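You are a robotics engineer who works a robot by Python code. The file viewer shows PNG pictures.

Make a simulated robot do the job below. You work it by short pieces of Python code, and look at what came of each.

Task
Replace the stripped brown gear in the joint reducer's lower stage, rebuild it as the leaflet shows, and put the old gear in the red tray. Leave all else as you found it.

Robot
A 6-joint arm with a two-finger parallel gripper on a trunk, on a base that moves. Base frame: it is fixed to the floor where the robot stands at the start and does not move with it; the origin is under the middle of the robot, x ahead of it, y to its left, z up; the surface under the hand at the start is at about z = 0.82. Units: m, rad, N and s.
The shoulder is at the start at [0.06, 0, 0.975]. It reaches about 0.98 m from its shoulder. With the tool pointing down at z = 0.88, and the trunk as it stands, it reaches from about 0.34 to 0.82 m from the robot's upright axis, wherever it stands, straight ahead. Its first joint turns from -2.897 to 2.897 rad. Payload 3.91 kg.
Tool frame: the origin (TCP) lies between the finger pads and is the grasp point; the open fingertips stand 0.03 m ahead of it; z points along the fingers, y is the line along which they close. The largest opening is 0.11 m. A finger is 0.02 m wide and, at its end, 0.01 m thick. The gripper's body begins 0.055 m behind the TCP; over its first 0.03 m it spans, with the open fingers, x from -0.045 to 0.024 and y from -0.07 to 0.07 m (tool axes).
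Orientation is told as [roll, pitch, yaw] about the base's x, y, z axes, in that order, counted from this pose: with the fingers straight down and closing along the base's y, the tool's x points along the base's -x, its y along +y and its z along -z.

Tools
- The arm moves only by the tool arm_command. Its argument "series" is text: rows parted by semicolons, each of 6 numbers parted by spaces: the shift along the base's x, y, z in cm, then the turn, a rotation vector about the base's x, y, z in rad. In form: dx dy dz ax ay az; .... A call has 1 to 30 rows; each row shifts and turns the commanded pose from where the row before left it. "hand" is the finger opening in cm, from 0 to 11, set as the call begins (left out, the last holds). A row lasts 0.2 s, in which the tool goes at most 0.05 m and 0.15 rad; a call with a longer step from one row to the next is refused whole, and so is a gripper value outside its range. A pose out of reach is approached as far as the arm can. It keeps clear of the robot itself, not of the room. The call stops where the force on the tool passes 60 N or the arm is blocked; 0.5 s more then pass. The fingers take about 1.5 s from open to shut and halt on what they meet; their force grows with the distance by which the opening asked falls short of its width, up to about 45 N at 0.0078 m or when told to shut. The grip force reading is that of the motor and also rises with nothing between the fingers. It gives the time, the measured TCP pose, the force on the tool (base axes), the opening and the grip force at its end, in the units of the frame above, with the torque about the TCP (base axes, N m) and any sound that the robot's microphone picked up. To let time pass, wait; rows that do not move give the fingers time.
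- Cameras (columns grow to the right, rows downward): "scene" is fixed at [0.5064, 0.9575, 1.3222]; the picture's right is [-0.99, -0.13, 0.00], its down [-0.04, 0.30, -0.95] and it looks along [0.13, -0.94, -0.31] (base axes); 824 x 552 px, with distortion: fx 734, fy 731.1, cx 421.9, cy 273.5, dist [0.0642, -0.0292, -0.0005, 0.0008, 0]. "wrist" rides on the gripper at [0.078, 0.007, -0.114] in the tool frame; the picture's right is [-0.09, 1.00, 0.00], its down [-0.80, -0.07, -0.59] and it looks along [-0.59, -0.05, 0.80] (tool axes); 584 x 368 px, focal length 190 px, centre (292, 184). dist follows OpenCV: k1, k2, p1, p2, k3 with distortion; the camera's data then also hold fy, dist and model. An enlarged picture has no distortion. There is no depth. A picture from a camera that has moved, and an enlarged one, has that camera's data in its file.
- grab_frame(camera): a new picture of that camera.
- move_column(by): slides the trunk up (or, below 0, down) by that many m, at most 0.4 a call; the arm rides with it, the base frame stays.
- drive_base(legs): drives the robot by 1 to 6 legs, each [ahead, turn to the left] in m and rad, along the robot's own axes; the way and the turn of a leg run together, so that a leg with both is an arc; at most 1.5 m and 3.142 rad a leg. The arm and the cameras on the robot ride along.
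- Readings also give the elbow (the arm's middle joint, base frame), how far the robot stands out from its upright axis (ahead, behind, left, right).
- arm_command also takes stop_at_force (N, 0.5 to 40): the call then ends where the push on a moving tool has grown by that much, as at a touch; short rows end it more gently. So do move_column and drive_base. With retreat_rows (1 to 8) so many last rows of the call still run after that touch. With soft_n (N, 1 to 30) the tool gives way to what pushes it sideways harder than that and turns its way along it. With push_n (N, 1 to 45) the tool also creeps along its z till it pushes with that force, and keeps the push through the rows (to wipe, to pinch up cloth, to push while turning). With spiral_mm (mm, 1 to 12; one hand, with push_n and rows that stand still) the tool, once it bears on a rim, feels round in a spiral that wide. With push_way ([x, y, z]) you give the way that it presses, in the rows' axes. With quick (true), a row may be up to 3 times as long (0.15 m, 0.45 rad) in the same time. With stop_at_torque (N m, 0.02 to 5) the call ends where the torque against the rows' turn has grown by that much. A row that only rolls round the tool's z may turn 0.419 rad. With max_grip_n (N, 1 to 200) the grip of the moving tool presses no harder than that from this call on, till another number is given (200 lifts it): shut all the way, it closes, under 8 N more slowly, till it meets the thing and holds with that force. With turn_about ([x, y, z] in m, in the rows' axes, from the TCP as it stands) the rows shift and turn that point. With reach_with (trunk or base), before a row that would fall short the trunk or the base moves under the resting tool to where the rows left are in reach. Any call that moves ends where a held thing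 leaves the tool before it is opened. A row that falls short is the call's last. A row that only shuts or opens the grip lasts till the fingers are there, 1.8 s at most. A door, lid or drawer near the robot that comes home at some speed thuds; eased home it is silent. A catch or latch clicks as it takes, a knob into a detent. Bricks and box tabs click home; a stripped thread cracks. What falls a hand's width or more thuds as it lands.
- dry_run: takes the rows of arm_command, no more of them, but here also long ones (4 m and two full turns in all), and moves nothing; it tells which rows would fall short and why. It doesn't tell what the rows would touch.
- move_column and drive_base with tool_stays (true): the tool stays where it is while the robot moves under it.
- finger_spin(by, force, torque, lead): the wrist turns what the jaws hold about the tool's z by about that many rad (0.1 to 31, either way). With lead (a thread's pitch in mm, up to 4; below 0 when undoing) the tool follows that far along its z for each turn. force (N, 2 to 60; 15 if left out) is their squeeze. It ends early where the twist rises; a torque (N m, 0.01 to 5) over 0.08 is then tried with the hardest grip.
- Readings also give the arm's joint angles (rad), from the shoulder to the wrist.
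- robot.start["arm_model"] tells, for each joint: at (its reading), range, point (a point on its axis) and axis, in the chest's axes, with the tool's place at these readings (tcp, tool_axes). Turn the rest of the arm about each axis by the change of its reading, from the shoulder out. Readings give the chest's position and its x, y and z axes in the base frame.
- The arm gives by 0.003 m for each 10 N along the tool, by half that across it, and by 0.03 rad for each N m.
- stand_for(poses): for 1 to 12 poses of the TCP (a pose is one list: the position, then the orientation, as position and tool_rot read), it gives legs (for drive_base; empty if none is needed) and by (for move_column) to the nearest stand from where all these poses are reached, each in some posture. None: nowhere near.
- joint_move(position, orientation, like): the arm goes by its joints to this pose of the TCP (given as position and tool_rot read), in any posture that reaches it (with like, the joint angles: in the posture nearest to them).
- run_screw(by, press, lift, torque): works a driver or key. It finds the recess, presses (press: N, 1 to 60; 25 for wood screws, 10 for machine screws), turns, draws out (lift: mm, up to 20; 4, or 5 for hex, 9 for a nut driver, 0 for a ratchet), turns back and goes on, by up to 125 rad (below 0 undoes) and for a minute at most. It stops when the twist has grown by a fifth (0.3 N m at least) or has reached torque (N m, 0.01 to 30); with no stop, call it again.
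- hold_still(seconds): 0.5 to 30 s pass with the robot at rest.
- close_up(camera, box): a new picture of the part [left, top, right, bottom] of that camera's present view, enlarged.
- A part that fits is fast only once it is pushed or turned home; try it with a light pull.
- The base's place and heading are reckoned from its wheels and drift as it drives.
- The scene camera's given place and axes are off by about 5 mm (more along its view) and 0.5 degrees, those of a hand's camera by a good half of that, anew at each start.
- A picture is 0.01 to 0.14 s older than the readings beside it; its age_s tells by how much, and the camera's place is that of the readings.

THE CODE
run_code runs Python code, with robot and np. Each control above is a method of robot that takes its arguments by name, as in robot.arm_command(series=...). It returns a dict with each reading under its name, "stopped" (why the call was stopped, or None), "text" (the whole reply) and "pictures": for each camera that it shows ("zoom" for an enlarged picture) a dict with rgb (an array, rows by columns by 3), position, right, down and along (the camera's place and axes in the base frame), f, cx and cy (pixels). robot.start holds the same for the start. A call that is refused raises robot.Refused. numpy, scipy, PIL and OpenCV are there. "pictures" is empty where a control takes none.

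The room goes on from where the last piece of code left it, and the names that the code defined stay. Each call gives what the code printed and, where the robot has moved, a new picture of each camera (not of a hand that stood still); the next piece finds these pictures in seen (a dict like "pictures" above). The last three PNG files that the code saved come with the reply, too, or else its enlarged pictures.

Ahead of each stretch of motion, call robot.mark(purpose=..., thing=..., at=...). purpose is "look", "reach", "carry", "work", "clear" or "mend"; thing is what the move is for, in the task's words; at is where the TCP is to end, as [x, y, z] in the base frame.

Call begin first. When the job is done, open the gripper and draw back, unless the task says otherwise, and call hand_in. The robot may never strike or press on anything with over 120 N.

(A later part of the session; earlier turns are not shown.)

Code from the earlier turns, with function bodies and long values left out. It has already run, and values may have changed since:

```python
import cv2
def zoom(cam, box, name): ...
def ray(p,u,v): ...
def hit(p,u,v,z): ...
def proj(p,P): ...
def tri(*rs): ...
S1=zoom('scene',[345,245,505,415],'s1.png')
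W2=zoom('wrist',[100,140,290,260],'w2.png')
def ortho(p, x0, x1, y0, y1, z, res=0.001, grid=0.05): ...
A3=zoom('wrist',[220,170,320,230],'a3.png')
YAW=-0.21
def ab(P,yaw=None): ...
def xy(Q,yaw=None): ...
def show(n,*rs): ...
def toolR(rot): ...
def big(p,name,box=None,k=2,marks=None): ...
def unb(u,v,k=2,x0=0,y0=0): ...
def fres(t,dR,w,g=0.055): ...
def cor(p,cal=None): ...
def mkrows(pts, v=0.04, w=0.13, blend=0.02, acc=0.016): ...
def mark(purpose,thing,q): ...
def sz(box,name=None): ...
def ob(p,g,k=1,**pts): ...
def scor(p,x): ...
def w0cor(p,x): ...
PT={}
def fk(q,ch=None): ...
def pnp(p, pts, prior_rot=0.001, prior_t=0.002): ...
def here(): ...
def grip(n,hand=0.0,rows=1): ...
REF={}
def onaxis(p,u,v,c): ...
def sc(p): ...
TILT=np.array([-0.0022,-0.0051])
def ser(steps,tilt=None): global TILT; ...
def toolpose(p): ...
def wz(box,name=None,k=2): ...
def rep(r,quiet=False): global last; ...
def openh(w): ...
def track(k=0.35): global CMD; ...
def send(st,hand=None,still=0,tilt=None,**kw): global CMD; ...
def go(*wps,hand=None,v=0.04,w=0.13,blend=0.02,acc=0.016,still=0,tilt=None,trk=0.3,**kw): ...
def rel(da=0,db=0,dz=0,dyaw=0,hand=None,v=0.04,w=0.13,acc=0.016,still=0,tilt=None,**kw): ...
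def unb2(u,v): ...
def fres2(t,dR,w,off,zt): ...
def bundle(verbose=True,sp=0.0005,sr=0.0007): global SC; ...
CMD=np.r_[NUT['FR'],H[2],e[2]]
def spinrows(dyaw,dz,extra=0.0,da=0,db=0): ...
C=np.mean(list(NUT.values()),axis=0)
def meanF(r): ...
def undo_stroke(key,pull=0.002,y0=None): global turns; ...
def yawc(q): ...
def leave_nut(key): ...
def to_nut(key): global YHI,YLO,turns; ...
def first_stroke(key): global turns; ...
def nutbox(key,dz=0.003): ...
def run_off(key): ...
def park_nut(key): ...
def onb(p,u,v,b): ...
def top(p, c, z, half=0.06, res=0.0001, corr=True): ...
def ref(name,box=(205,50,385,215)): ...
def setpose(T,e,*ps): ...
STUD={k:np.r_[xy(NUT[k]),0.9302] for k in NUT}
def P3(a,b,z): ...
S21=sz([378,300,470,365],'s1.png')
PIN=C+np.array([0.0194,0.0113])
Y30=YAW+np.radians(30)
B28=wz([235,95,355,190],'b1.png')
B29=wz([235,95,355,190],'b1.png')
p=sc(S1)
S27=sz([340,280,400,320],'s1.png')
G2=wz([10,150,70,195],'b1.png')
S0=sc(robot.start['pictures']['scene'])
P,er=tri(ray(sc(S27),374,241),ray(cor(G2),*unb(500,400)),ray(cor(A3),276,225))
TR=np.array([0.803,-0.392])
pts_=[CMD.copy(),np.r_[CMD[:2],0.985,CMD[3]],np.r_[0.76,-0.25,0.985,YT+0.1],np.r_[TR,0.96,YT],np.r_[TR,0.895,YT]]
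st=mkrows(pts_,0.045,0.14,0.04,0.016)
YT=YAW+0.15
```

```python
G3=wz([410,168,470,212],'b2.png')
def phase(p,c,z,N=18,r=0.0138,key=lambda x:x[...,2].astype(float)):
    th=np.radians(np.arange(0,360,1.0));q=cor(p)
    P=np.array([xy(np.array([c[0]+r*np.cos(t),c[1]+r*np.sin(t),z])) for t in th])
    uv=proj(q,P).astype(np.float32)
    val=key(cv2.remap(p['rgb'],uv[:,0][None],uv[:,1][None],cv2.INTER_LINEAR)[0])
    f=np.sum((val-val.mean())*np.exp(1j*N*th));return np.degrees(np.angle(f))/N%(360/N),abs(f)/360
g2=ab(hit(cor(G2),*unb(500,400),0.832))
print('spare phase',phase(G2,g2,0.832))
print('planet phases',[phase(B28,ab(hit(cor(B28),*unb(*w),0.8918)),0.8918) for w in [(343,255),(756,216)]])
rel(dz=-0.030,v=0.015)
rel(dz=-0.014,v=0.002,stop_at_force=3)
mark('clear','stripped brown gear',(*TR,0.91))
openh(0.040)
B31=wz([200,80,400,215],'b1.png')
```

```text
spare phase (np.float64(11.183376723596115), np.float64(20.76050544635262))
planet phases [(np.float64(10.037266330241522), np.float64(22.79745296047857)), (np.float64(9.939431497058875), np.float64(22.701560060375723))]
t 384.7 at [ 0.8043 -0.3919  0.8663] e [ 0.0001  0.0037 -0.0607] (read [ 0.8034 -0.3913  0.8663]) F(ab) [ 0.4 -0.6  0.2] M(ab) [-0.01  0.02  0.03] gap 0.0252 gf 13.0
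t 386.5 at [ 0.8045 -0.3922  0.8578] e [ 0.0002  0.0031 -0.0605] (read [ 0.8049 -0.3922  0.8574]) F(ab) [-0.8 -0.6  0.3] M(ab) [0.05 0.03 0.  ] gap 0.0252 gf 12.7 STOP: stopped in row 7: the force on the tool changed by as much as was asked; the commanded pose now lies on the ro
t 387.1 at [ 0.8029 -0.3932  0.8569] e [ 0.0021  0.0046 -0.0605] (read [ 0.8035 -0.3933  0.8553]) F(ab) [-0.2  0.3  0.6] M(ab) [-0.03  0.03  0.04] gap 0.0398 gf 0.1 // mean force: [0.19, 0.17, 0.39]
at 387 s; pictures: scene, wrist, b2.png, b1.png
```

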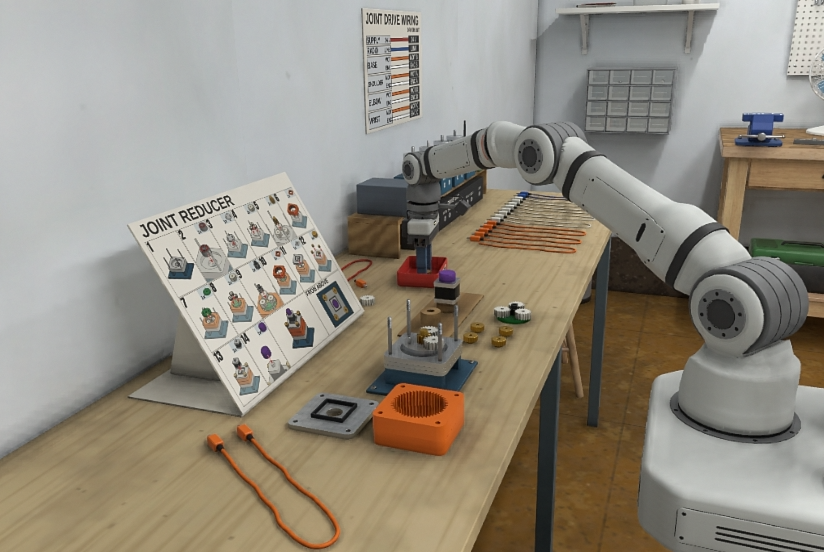

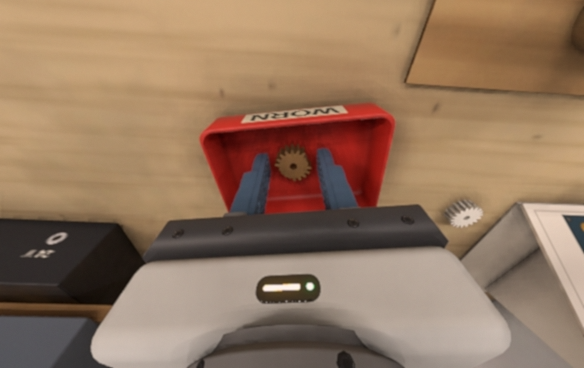

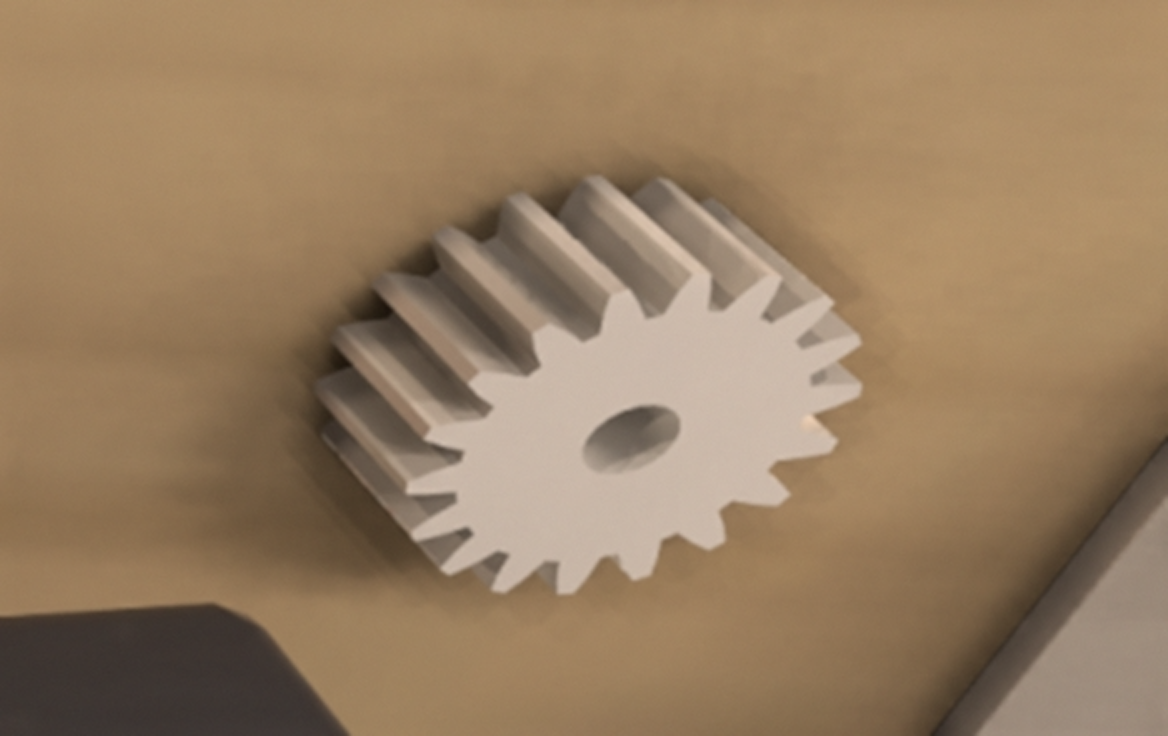

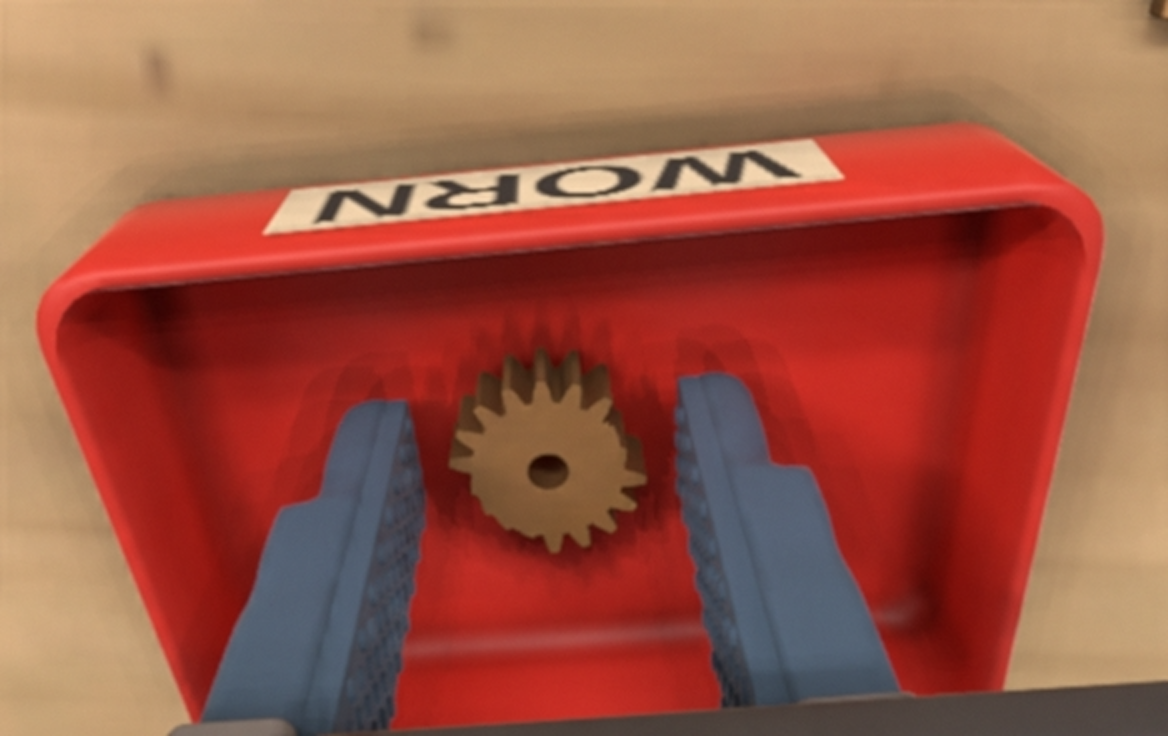

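```python
g3=ab(hit(cor(G3),*unb(631,439),0.832));print(g3,phase(G3,g3,0.832))
PS=np.array([0.8572,-0.2070]);YS=YAW+np.radians(31.2)
mark('reach','new gear',(*PS,0.8538))
go((None,None,0.915),(0.85,-0.225,0.915,YS),(*PS,0.876,YS),blend=0.025,v=0.035,trk=0.5)
B32=wz([235,95,355,190],'b1.png')
S28=sz([320,220,440,320],'s1.png')
```

```text
[ 0.8574 -0.2058  0.832 ] (np.float64(11.028001084580982), np.float64(21.7750933671093))
t 389.4 at [ 0.858  -0.2067  0.8757] e [-0.0012  0.0042  0.3293] (read [ 0.8586 -0.2065  0.8743]) F(ab) [ 1.2 -0.2  0.3] M(ab) [-0.01  0.03  0.01] gap 0.0398 gf 0.0
at 389 s; pictures: scene, wrist, b1.png, s1.png
```

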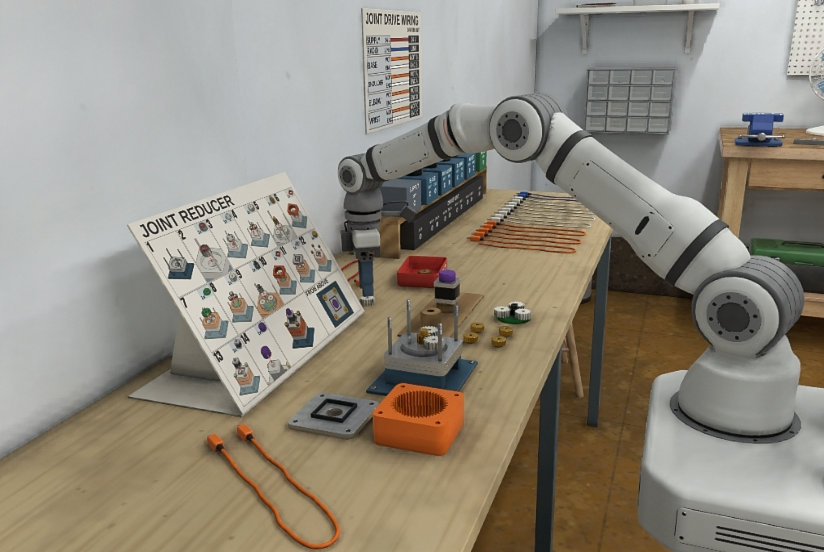

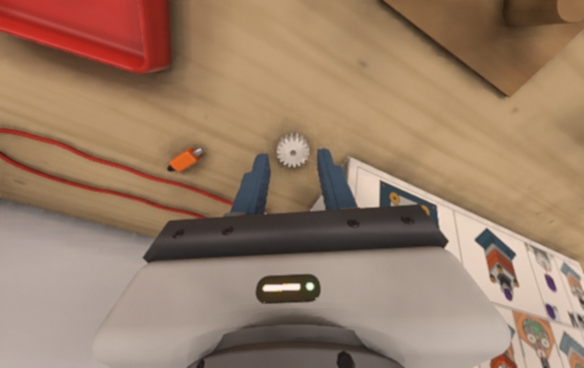

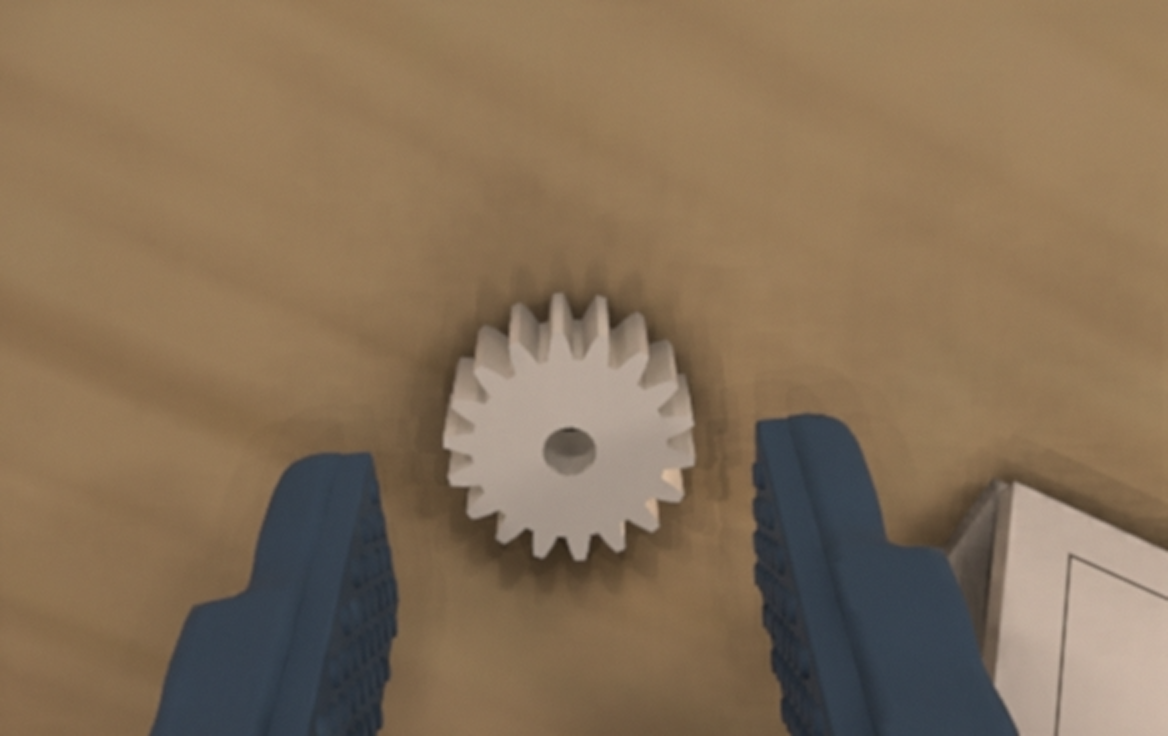

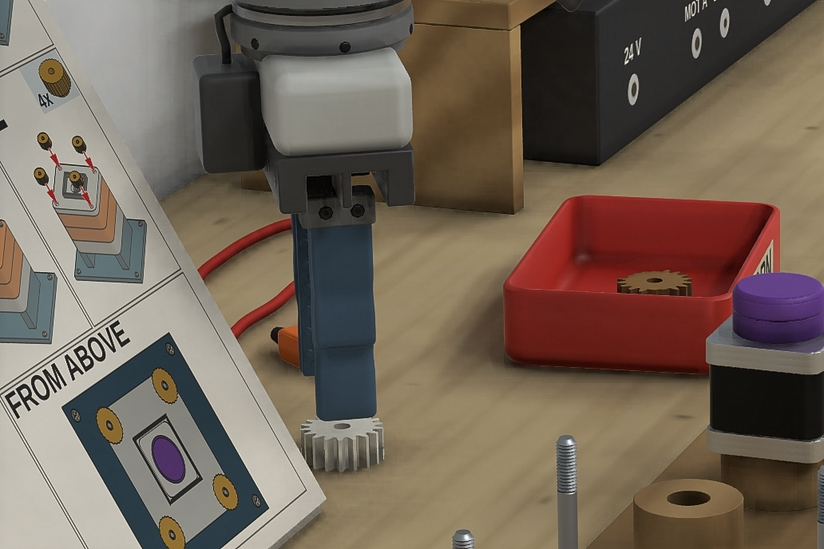

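```python
g=ab(hit(cor(B32),*unb(570,451),0.832));H,e=here();print(g,H,CMD)
d=np.r_[g[:2],0.8538]-H
rel(da=d[0],db=d[1],dz=d[2],dyaw=0.003,v=0.008)
grip(20)
B33=wz([235,95,355,190],'b1.png')
def intool(p,u,v,zt):
    o,d=ray(cor(p),u,v);T,R=toolpose(p);o=R.T@(o-T);d=R.T@d;return o+d*(zt-o[2])/d[2]
print(here()[0][2]-0.832)
```

```text
[ 0.857  -0.2072  0.832 ] [ 0.858  -0.2067  0.8757] [ 0.8576 -0.2068  0.8758  0.3319]
t 390.3 at [ 0.8564 -0.2078  0.8533] e [0.0008 0.0061 0.338 ] (read [ 0.8559 -0.2083  0.8544]) F(ab) [-0.2 -0.  -0.1] M(ab) [ 0.01 -0.02 -0.02] gap 0.0398 gf 0.0
t 391.7 at [ 0.8567 -0.2078  0.8537] e [0.0003 0.0058 0.3381] (read [ 0.856  -0.2081  0.8549]) F(ab) [-0.5 -0.6  0.2] M(ab) [-0.01 -0.02 -0.02] gap 0.0253 gf 17.6 // mean force: [0.09, -0.13, 0.23]
0.021684131805231877
at 392 s; pictures: scene, wrist, b1.png
```

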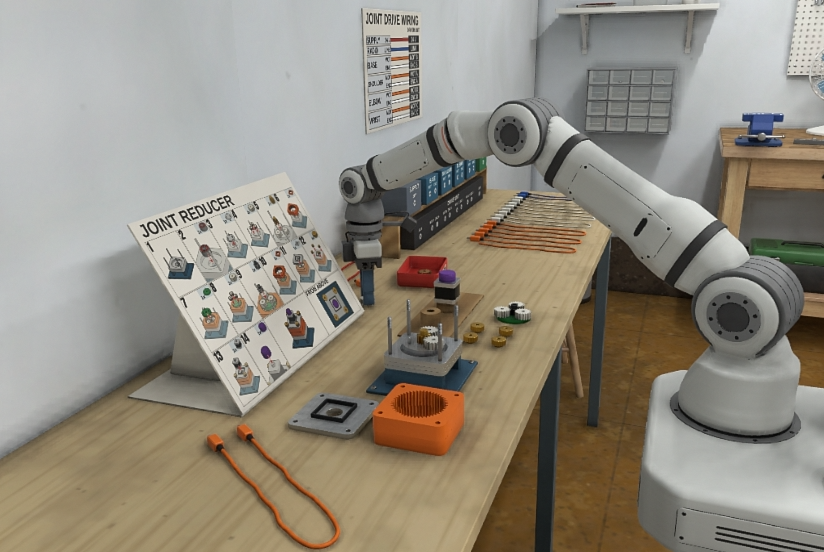

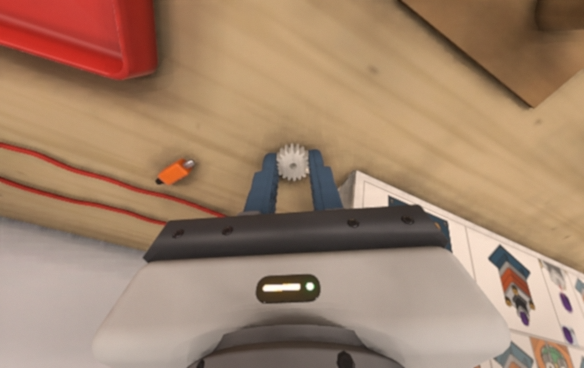

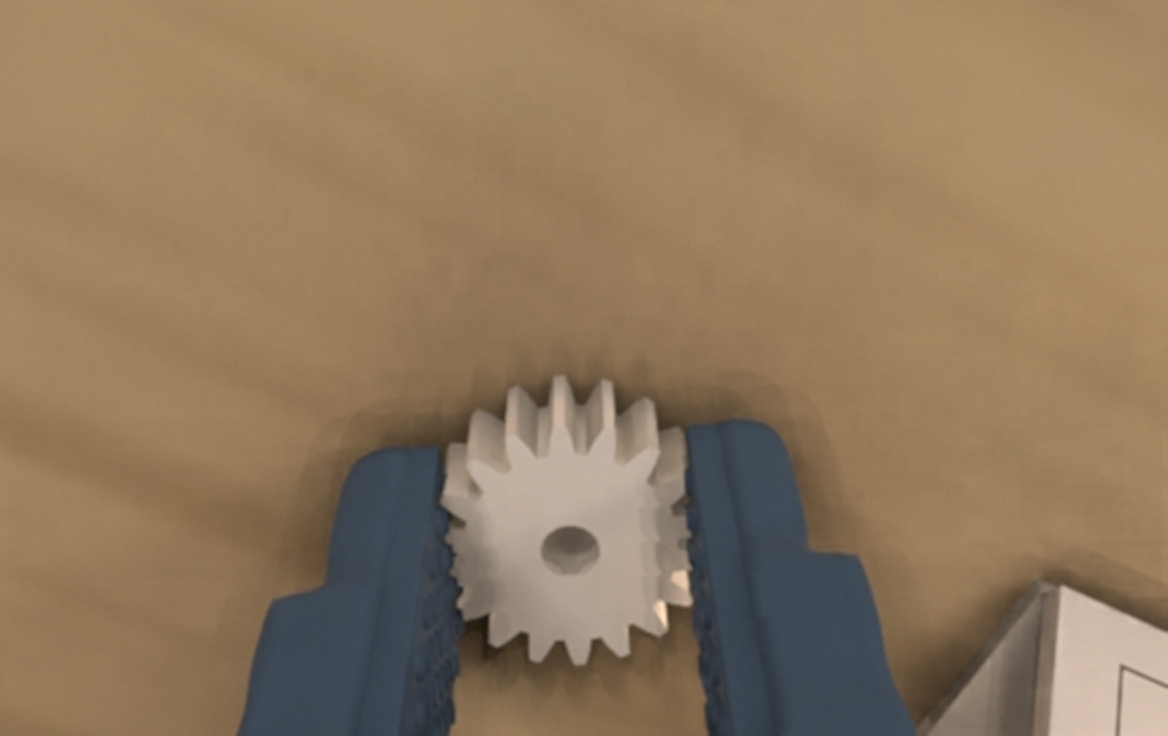

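```python
off=intool(B33,*unb(570,550),0.0217);print(off,intool(B29,*unb(570,545),0.0218))
mark('carry','new gear',(*PIN,0.9135))
go((0.853,-0.207,0.885),(0.80,-0.18,0.98),(0.70,0.02,0.995,Y30),(*PIN,0.99,Y30),(*PIN,0.9285,Y30),blend=0.025,v=0.04,trk=0.5)
B34=wz([235,95,355,190],'b1.png')
B35=wz([200,70,400,200],'b2.png')
S29=sz([390,315,440,350],'s1.png')
```

```text
[ 0.0003 -0.      0.0217] [0.0009 0.     0.0218]
t 395.1 at [0.6602 0.0837 0.9282] e [-0.0001  0.0006  0.3199] (read [0.6594 0.0836 0.9265]) F(ab) [-0.5  0.4  0.4] M(ab) [-0.02  0.01 -0.01] gap 0.0252 gf 16.8
at 395 s; pictures: scene, wrist, b1.png, b2.png, s1.png
```

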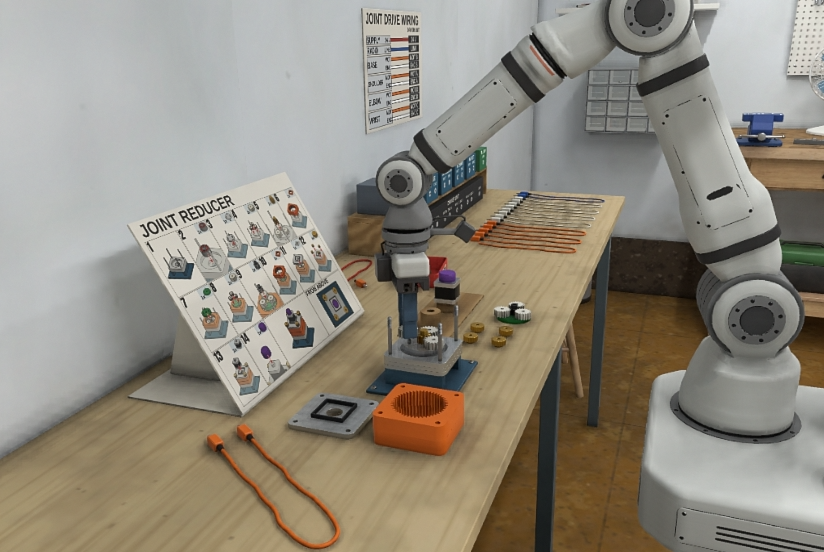

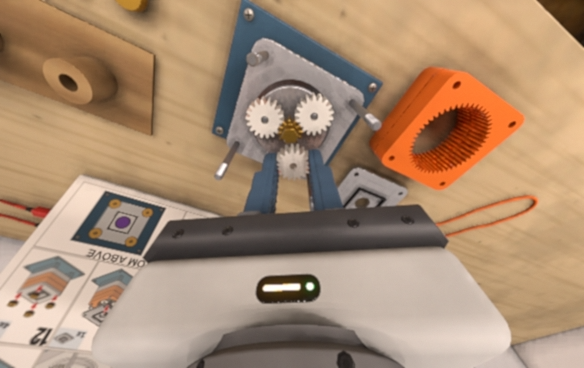

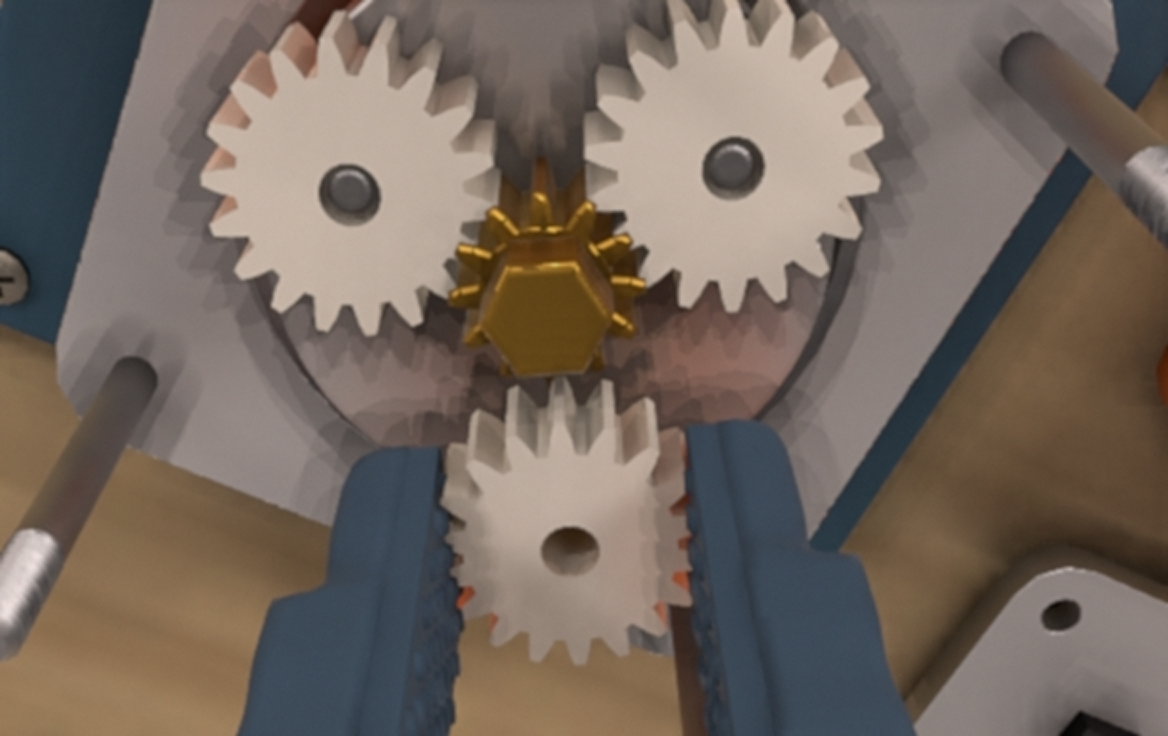

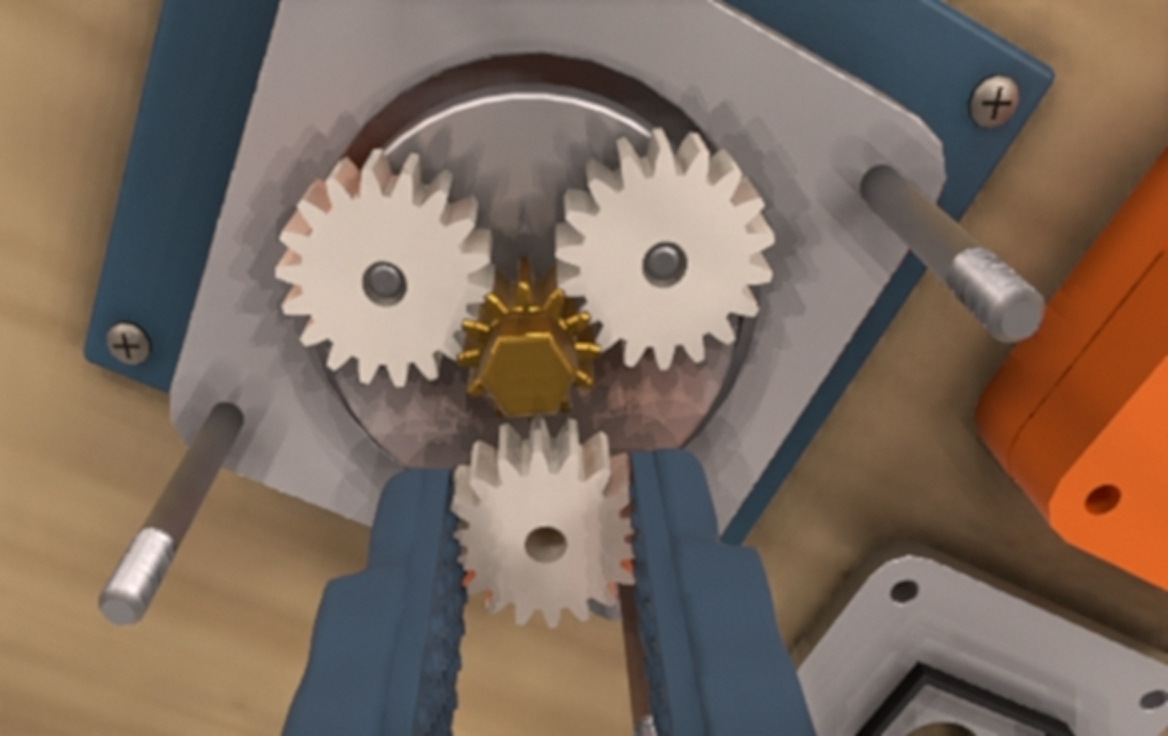

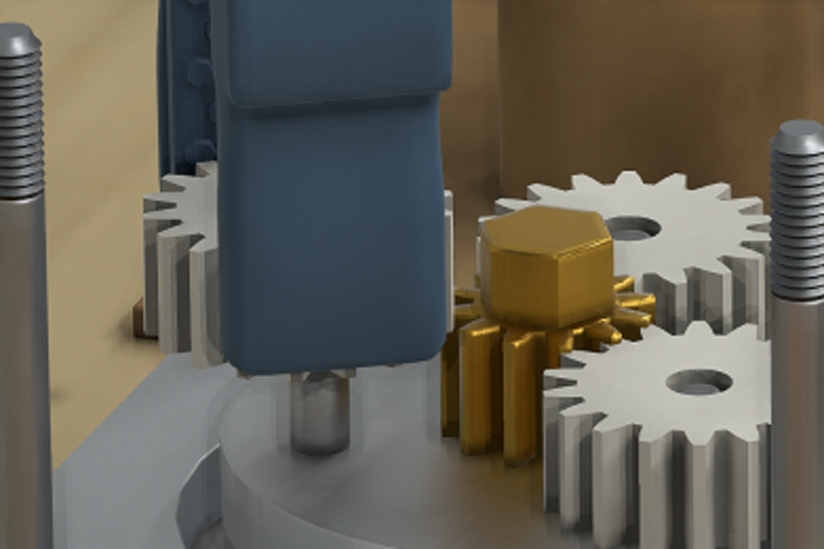

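```python
pts=[(PT['sBR'],unb(127,343)),(PT['sFL'],unb(996,102)),(STUD['FL'],unb(1020,319)),(STUD['BR'],unb(120,608))]
q,T,e,f=pnp(B35,pts);print(T,e,f.round(1),CMD)
setpose(T,e,B34,B35)
# pins (tops) and planet bores
zp=0.8905
pR=ab(hit(cor(B34),*unb(349,190),zp));pF=ab(hit(cor(B34),*unb(732,163),zp))
print('pins',pR[:2]-C,pF[:2]-C,'bores',ab(hit(cor(B34),*unb(350,194),0.8918))[:2]-C,ab(hit(cor(B34),*unb(733,167),0.8918))[:2]-C)
bR=ab(hit(cor(B34),*unb(350,194),0.8918))[:2];bF=ab(hit(cor(B34),*unb(733,167),0.8918))[:2]
m=(bR+bF)/2;dv=bF-bR;n=np.array([dv[1],-dv[0]])/np.linalg.norm(dv);third=m+n*0.0338
print('third',third-C,np.linalg.norm(dv),'hex',ab(hit(cor(B34),*unb(547,319),0.9003))[:2]-C)
print('pin by scene',onb(sc(S29),321,440,C[1]+0.0113)[:2]-C,onb(sc(S21),286,305,C[1]+0.0113)[:2]-C)
Tt,Rt=toolpose(B34);hole=ab(Tt+Rt@(off+[0,0,0.012]));print('hole',hole[:2]-C,hole[2])
```

```text
[0.66   0.0837 0.9277] [-0.      0.0009  0.3209] [ 0.5  0.3  0.3 -1.  -0.6 -0.3  0.2  0.9  0.   0.3  1.  -0.1  0.  -0.3] [0.6595 0.0834 0.9284 0.3167]
pins [-0.0004 -0.0232] [-0.0195  0.0111] bores [-0.0005 -0.023 ] [-0.0195  0.0111]
third [0.0195 0.0106] 0.03902346807934262 hex [-0.0001 -0.0005]
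pin by scene [0.019  0.0113] [0.0191 0.0113]
hole [0.0204 0.0118] 0.8939792434035133
at 395 s; pictures: none, as the robot has not moved
```

```python
rel(da=-0.0010,db=-0.0008,dz=-0.0015)
B36=wz([235,95,355,190],'b1.png')
def match(pa,pb,uv,h=22,s=40):
    # where the patch about uv in picture pa lies in picture pb (same zoom)
    A=cv2.cvtColor(pa['rgb'],cv2.COLOR_RGB2GRAY).astype(np.float32);B=cv2.cvtColor(pb['rgb'],cv2.COLOR_RGB2GRAY).astype(np.float32)
    t=cv2.getRectSubPix(A,(2*h+1,2*h+1),(float(uv[0]),float(uv[1])))
    u0,v0=int(round(uv[0])),int(round(uv[1]))
    Bs=cv2.getRectSubPix(B,(2*(h+s)+1,2*(h+s)+1),(u0,v0))
    m=cv2.matchTemplate(Bs,t,cv2.TM_CCOEFF_NORMED);j,i=np.unravel_index(m.argmax(),m.shape)
    def sub(a,b,c): return 0.5*(a-c)/(a-2*b+c)
    di=sub(*m[j,i-1:i+2]) if 0<i<m.shape[1]-1 else 0;dj=sub(*m[j-1:j+2,i]) if 0<j<m.shape[0]-1 else 0
    return np.array([u0+i+di-s,v0+j+dj-s]),float(m.max())
pts=[]
for uv,b in((unb(350,194),bR),(unb(733,167),bF)):
    w,sc_=match(B34,B36,uv);pts.append((xy(np.r_[b,0.8918]),w));print(w,sc_)
q,T,e,f=pnp(B36,pts,prior_t=0.0007);print(T,e,f.round(1))
hole=ab(xy(T)+toolR(e)@(off+[0,0,0.012]));print('hole',hole[:2]-C,hole[2])
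```

```text
t 395.7 at [0.6594 0.0816 0.9264] e [-0.0005  0.0012  0.3198] (read [0.6589 0.0818 0.9258]) F(ab) [ 0.3  0.3 -0.2] M(ab) [0.   0.   0.01] gap 0.0252 gf 17.2
[181.4249 104.3822] 0.9870291948318481
[373.4945  91.0248] 0.9913949370384216
[0.6596 0.0819 0.9264] [-0.0005  0.0011  0.3199] [ 0.1  0.2 -0.1 -0.2  0.  -0.   0.1  0.4  0.5  0. ]
hole [0.02   0.0099] 0.892739567009959
at 396 s; pictures: scene, wrist, b1.png
```

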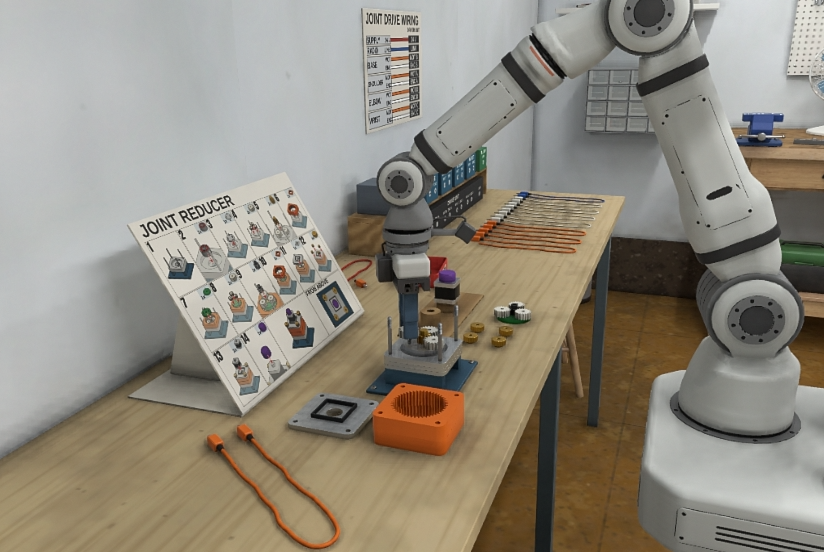

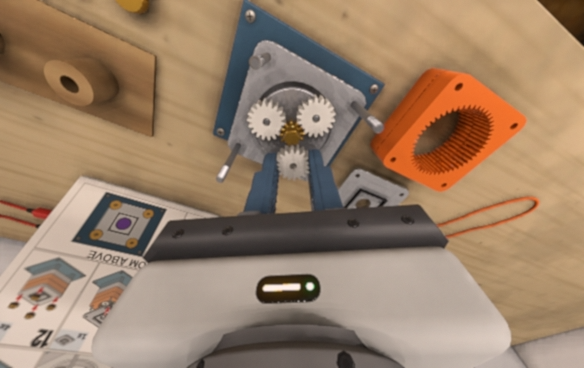

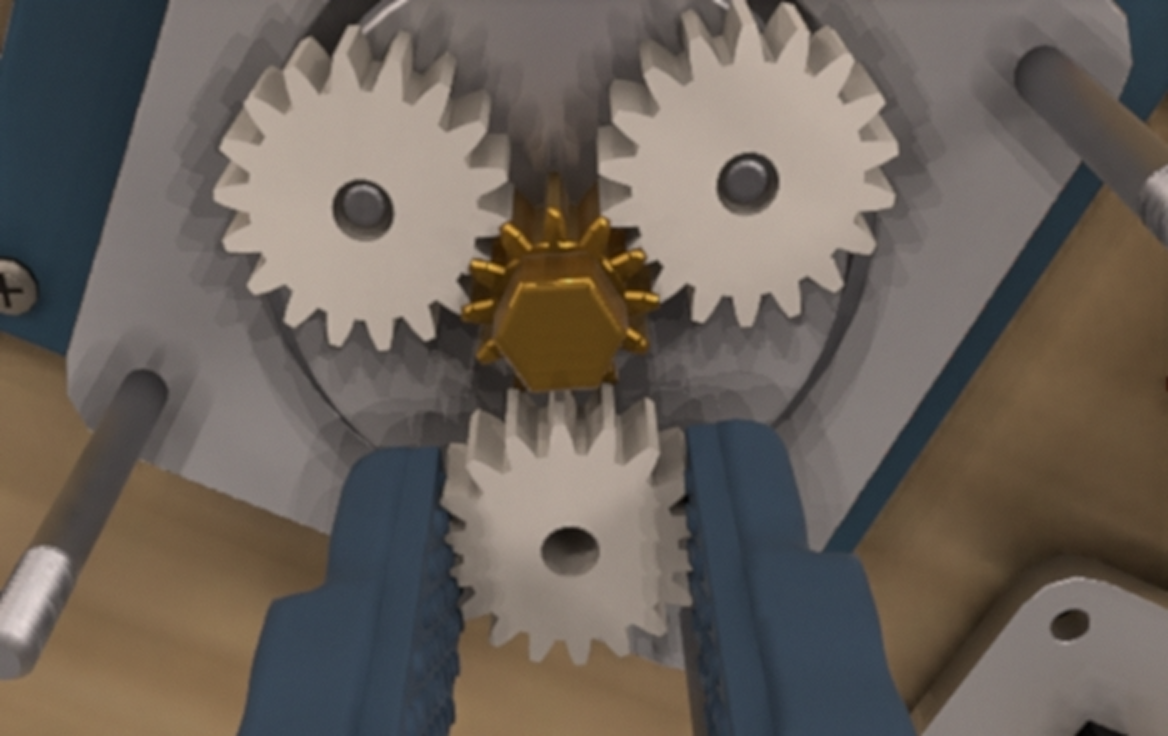

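```python
st=np.array([[-0.0004,0.0005,-0.0008,0]]+[[0,0,-0.0015,0]]*10)
send(st,stop_at_force=4)
B37=wz([235,95,355,190],'b1.png')
S30=sz([390,315,440,350],'s1.png')
```

```text
t 398.4 at [0.6582 0.0816 0.9142] e [-0.0009  0.0007  0.3204] (read [0.6568 0.0804 0.9132]) F(ab) [0.4 0.3 0.5] M(ab) [-0.01  0.03  0.01] gap 0.0252 gf 17.4 STOP: stopped in row 11: the force on the tool changed by as much as was asked; the commanded pose now lies on the r
at 398 s; pictures: scene, wrist, b1.png, s1.png
```

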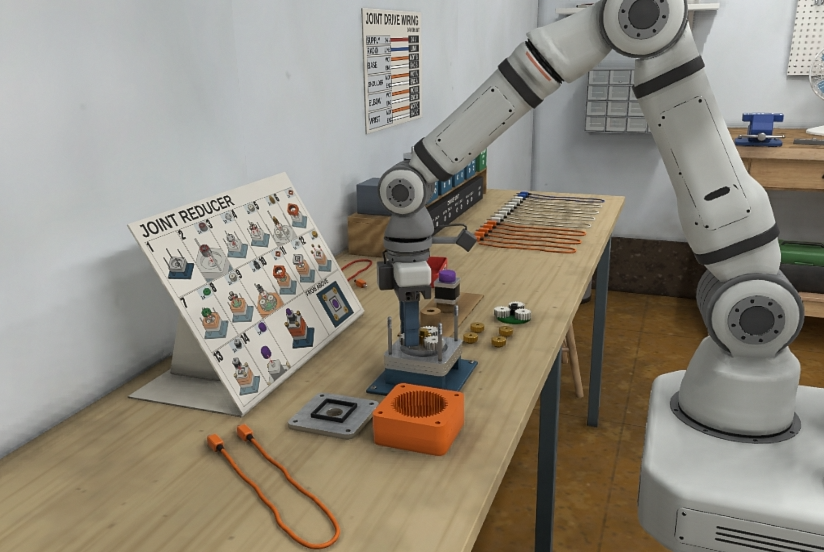

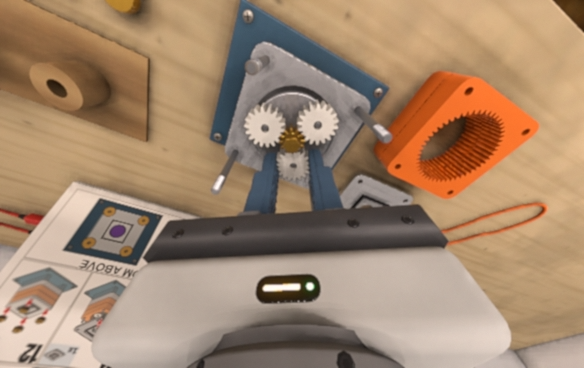

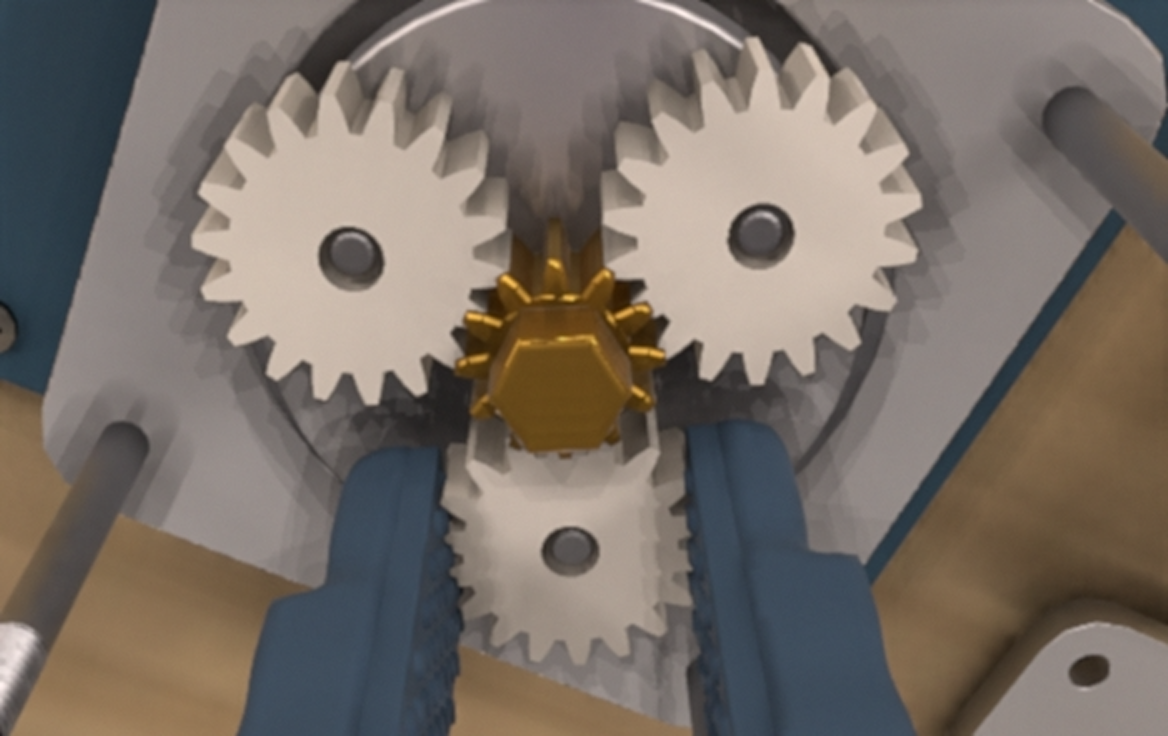

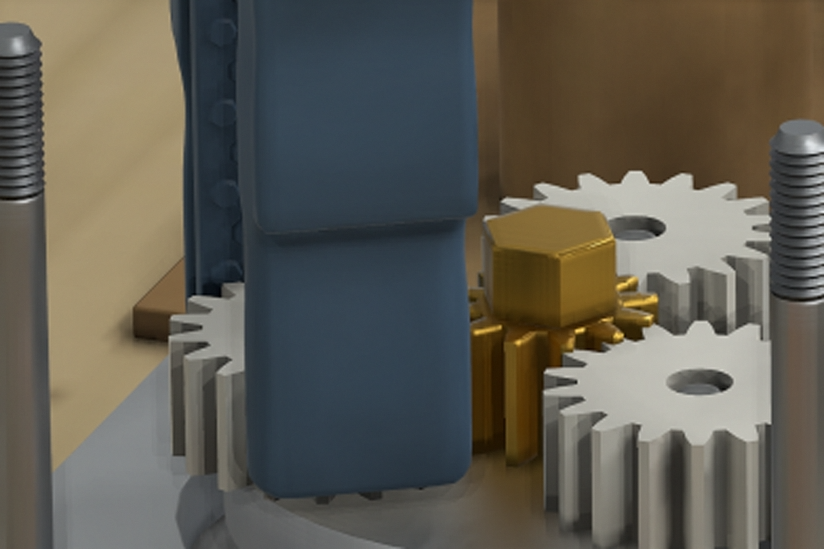

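```python
mark('clear','new gear',(*PIN,0.95))
openh(0.040)
B38=wz([235,95,355,190],'b1.png')
go((None,None,0.965),v=0.025,trk=0)
r1=REF['ring1_park_open'];print(r1[0],r1[3])
mark('reach','lower ring gear',(*r1[0][0][:2],0.876))
go((None,None,0.995),(0.5905,0.225,0.99,-0.2145),(0.5905,0.225,0.915),hand=0.11,blend=0.02,trk=0.5)
B39=wz([205,50,385,215],'b2.png')
S31=sz([378,305,470,370],'s1.png')
```

```text
t 398.9 at [0.6581 0.0816 0.9135] e [-0.0005  0.0017  0.3204] (read [0.6569 0.0804 0.913 ]) F(ab) [-0.1  0.1  0.1] M(ab) [0.01 0.04 0.02] gap 0.0399 gf 0.0 // mean force: [0.04, -0.24, 0.24]
t 400.0 at [0.6571 0.0805 0.9652] e [-0.0004  0.0013  0.3195] (read [0.6567 0.0807 0.9638]) F(ab) [-0.6 -0.   0.4] M(ab) [ 0.03  0.02 -0.01] gap 0.0399 gf 0.0
(array([0.5903, 0.225 , 0.8756]), array([ 0.0011,  0.0027, -0.2158])) [ 0.5905  0.2251  0.876  -0.2129]
t 402.1 at [0.5907 0.224  0.9147] e [ 0.0032 -0.0004 -0.2144] (read [0.591  0.223  0.9135]) F(ab) [-0.7  0.8 -0.4] M(ab) [0.04 0.01 0.01] gap 0.1099 gf 0.0
at 402 s; pictures: scene, wrist, b1.png, b2.png, s1.png
```

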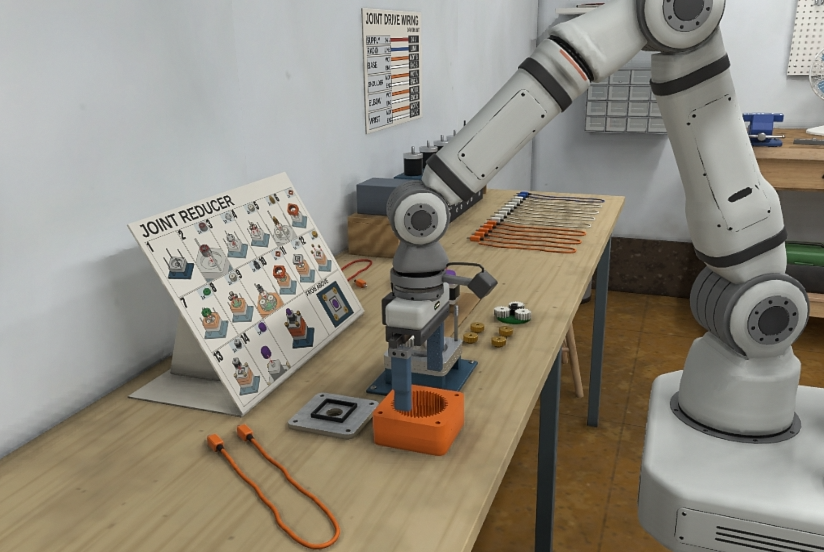

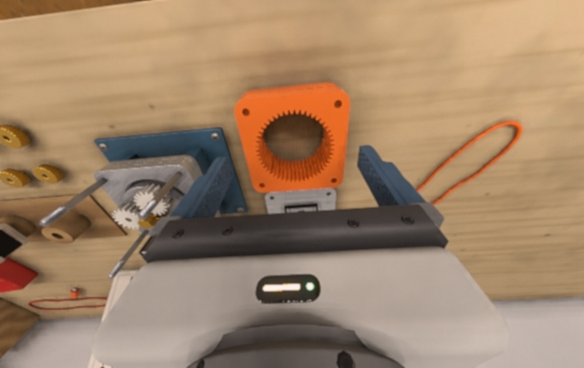

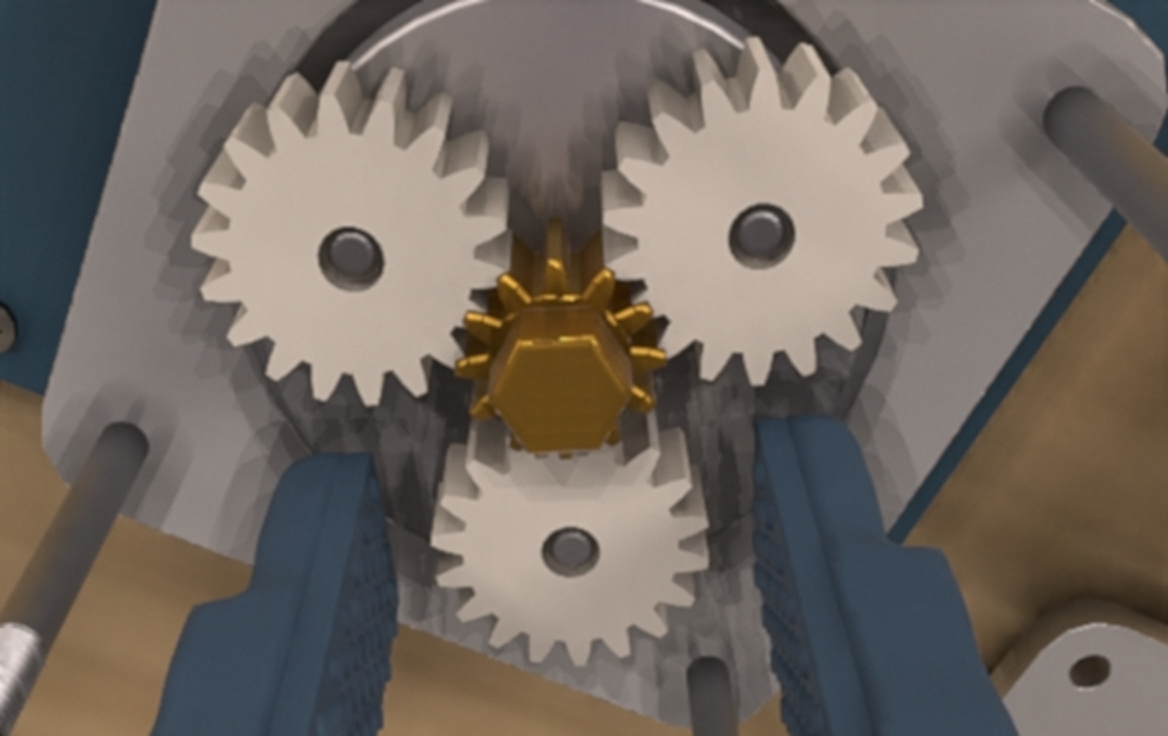

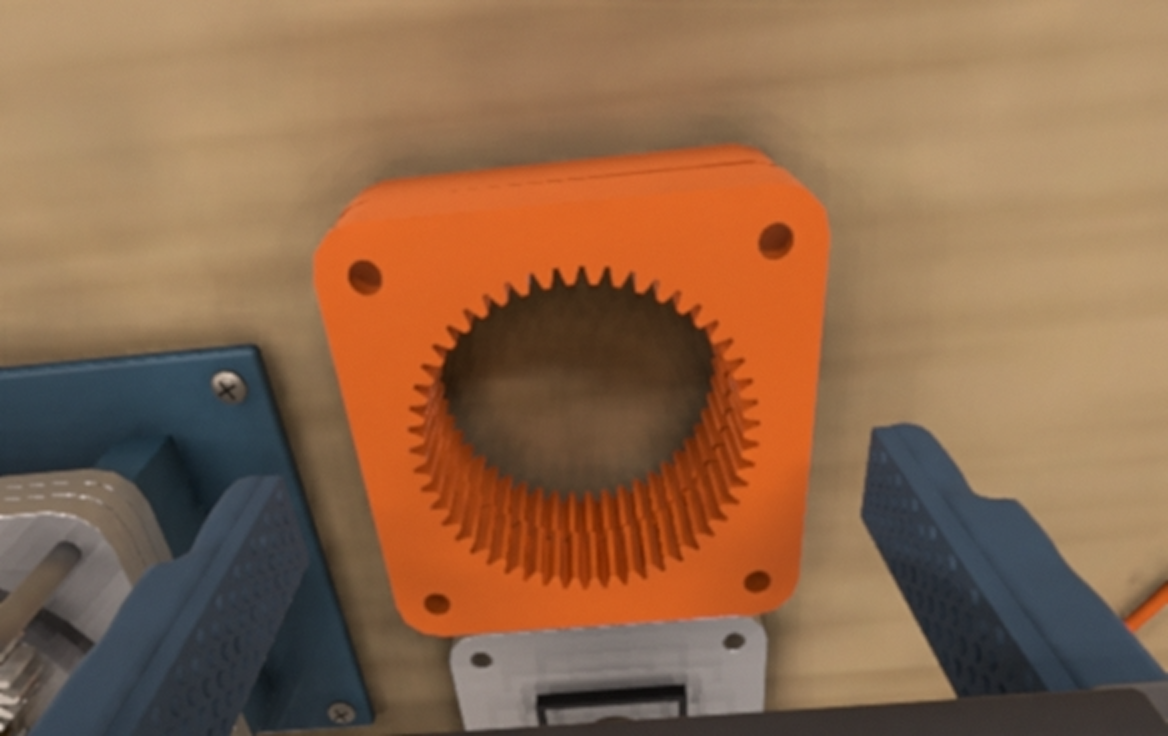

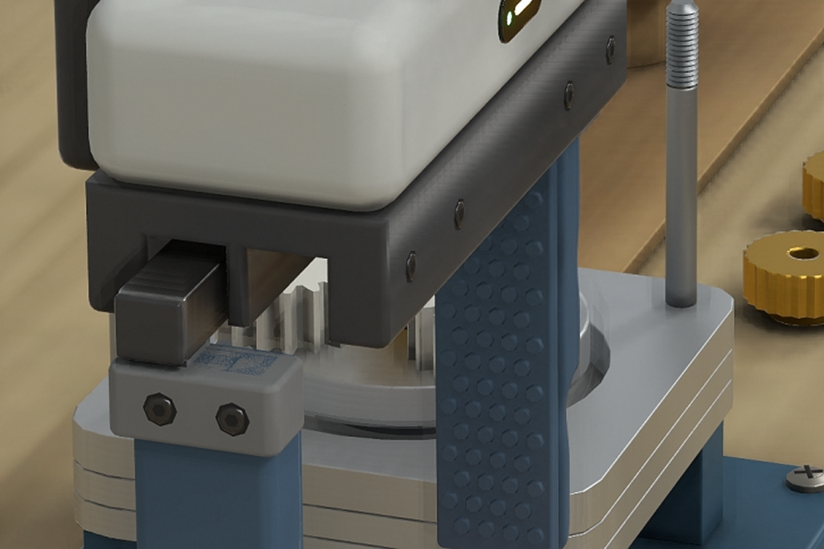

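```python
B40=wz([95,170,195,245],'b2.png')
hs=[ab(hit(cor(B39),*unb(*w),0.8615)) for w in [(365,277),(776,240),(437,604),(757,581)]];cc=np.mean(hs,axis=0);print(cc,np.array(hs)-cc)
H,e=here()
d=np.r_[cc[:2],0.876]-H;print(d)
rel(da=d[0],db=d[1],dz=d[2],v=0.018)
grip(25)
ref('ring1_held');big(REF['ring1_held'][2],'b1.png')
```

```text
[0.5915 0.2259 0.8615] [[-0.0398 -0.0389  0.    ]
 [-0.039   0.0397  0.    ]
 [ 0.0391 -0.0398  0.    ]
 [ 0.0397  0.0389  0.    ]]
[ 0.0007  0.0018 -0.0387]
t 403.0 at [0.59   0.2247 0.8754] e [ 0.0023  0.0021 -0.2127] (read [0.5902 0.224  0.8741]) F(ab) [ 0.2 -0.4 -0.1] M(ab) [-0.   -0.03  0.04] gap 0.1099 gf 0.0
t 404.2 at [0.5906 0.2252 0.8767] e [ 0.0023  0.0022 -0.2123] (read [0.5902 0.2246 0.8751]) F(ab) [-0.3  0.3  0.3] M(ab) [ 0.    0.   -0.01] gap 0.0976 gf 22.6 // mean force: [-0.03, 0.17, 0.41]
at 404 s; pictures: scene, wrist, b2.png, b1.png
```

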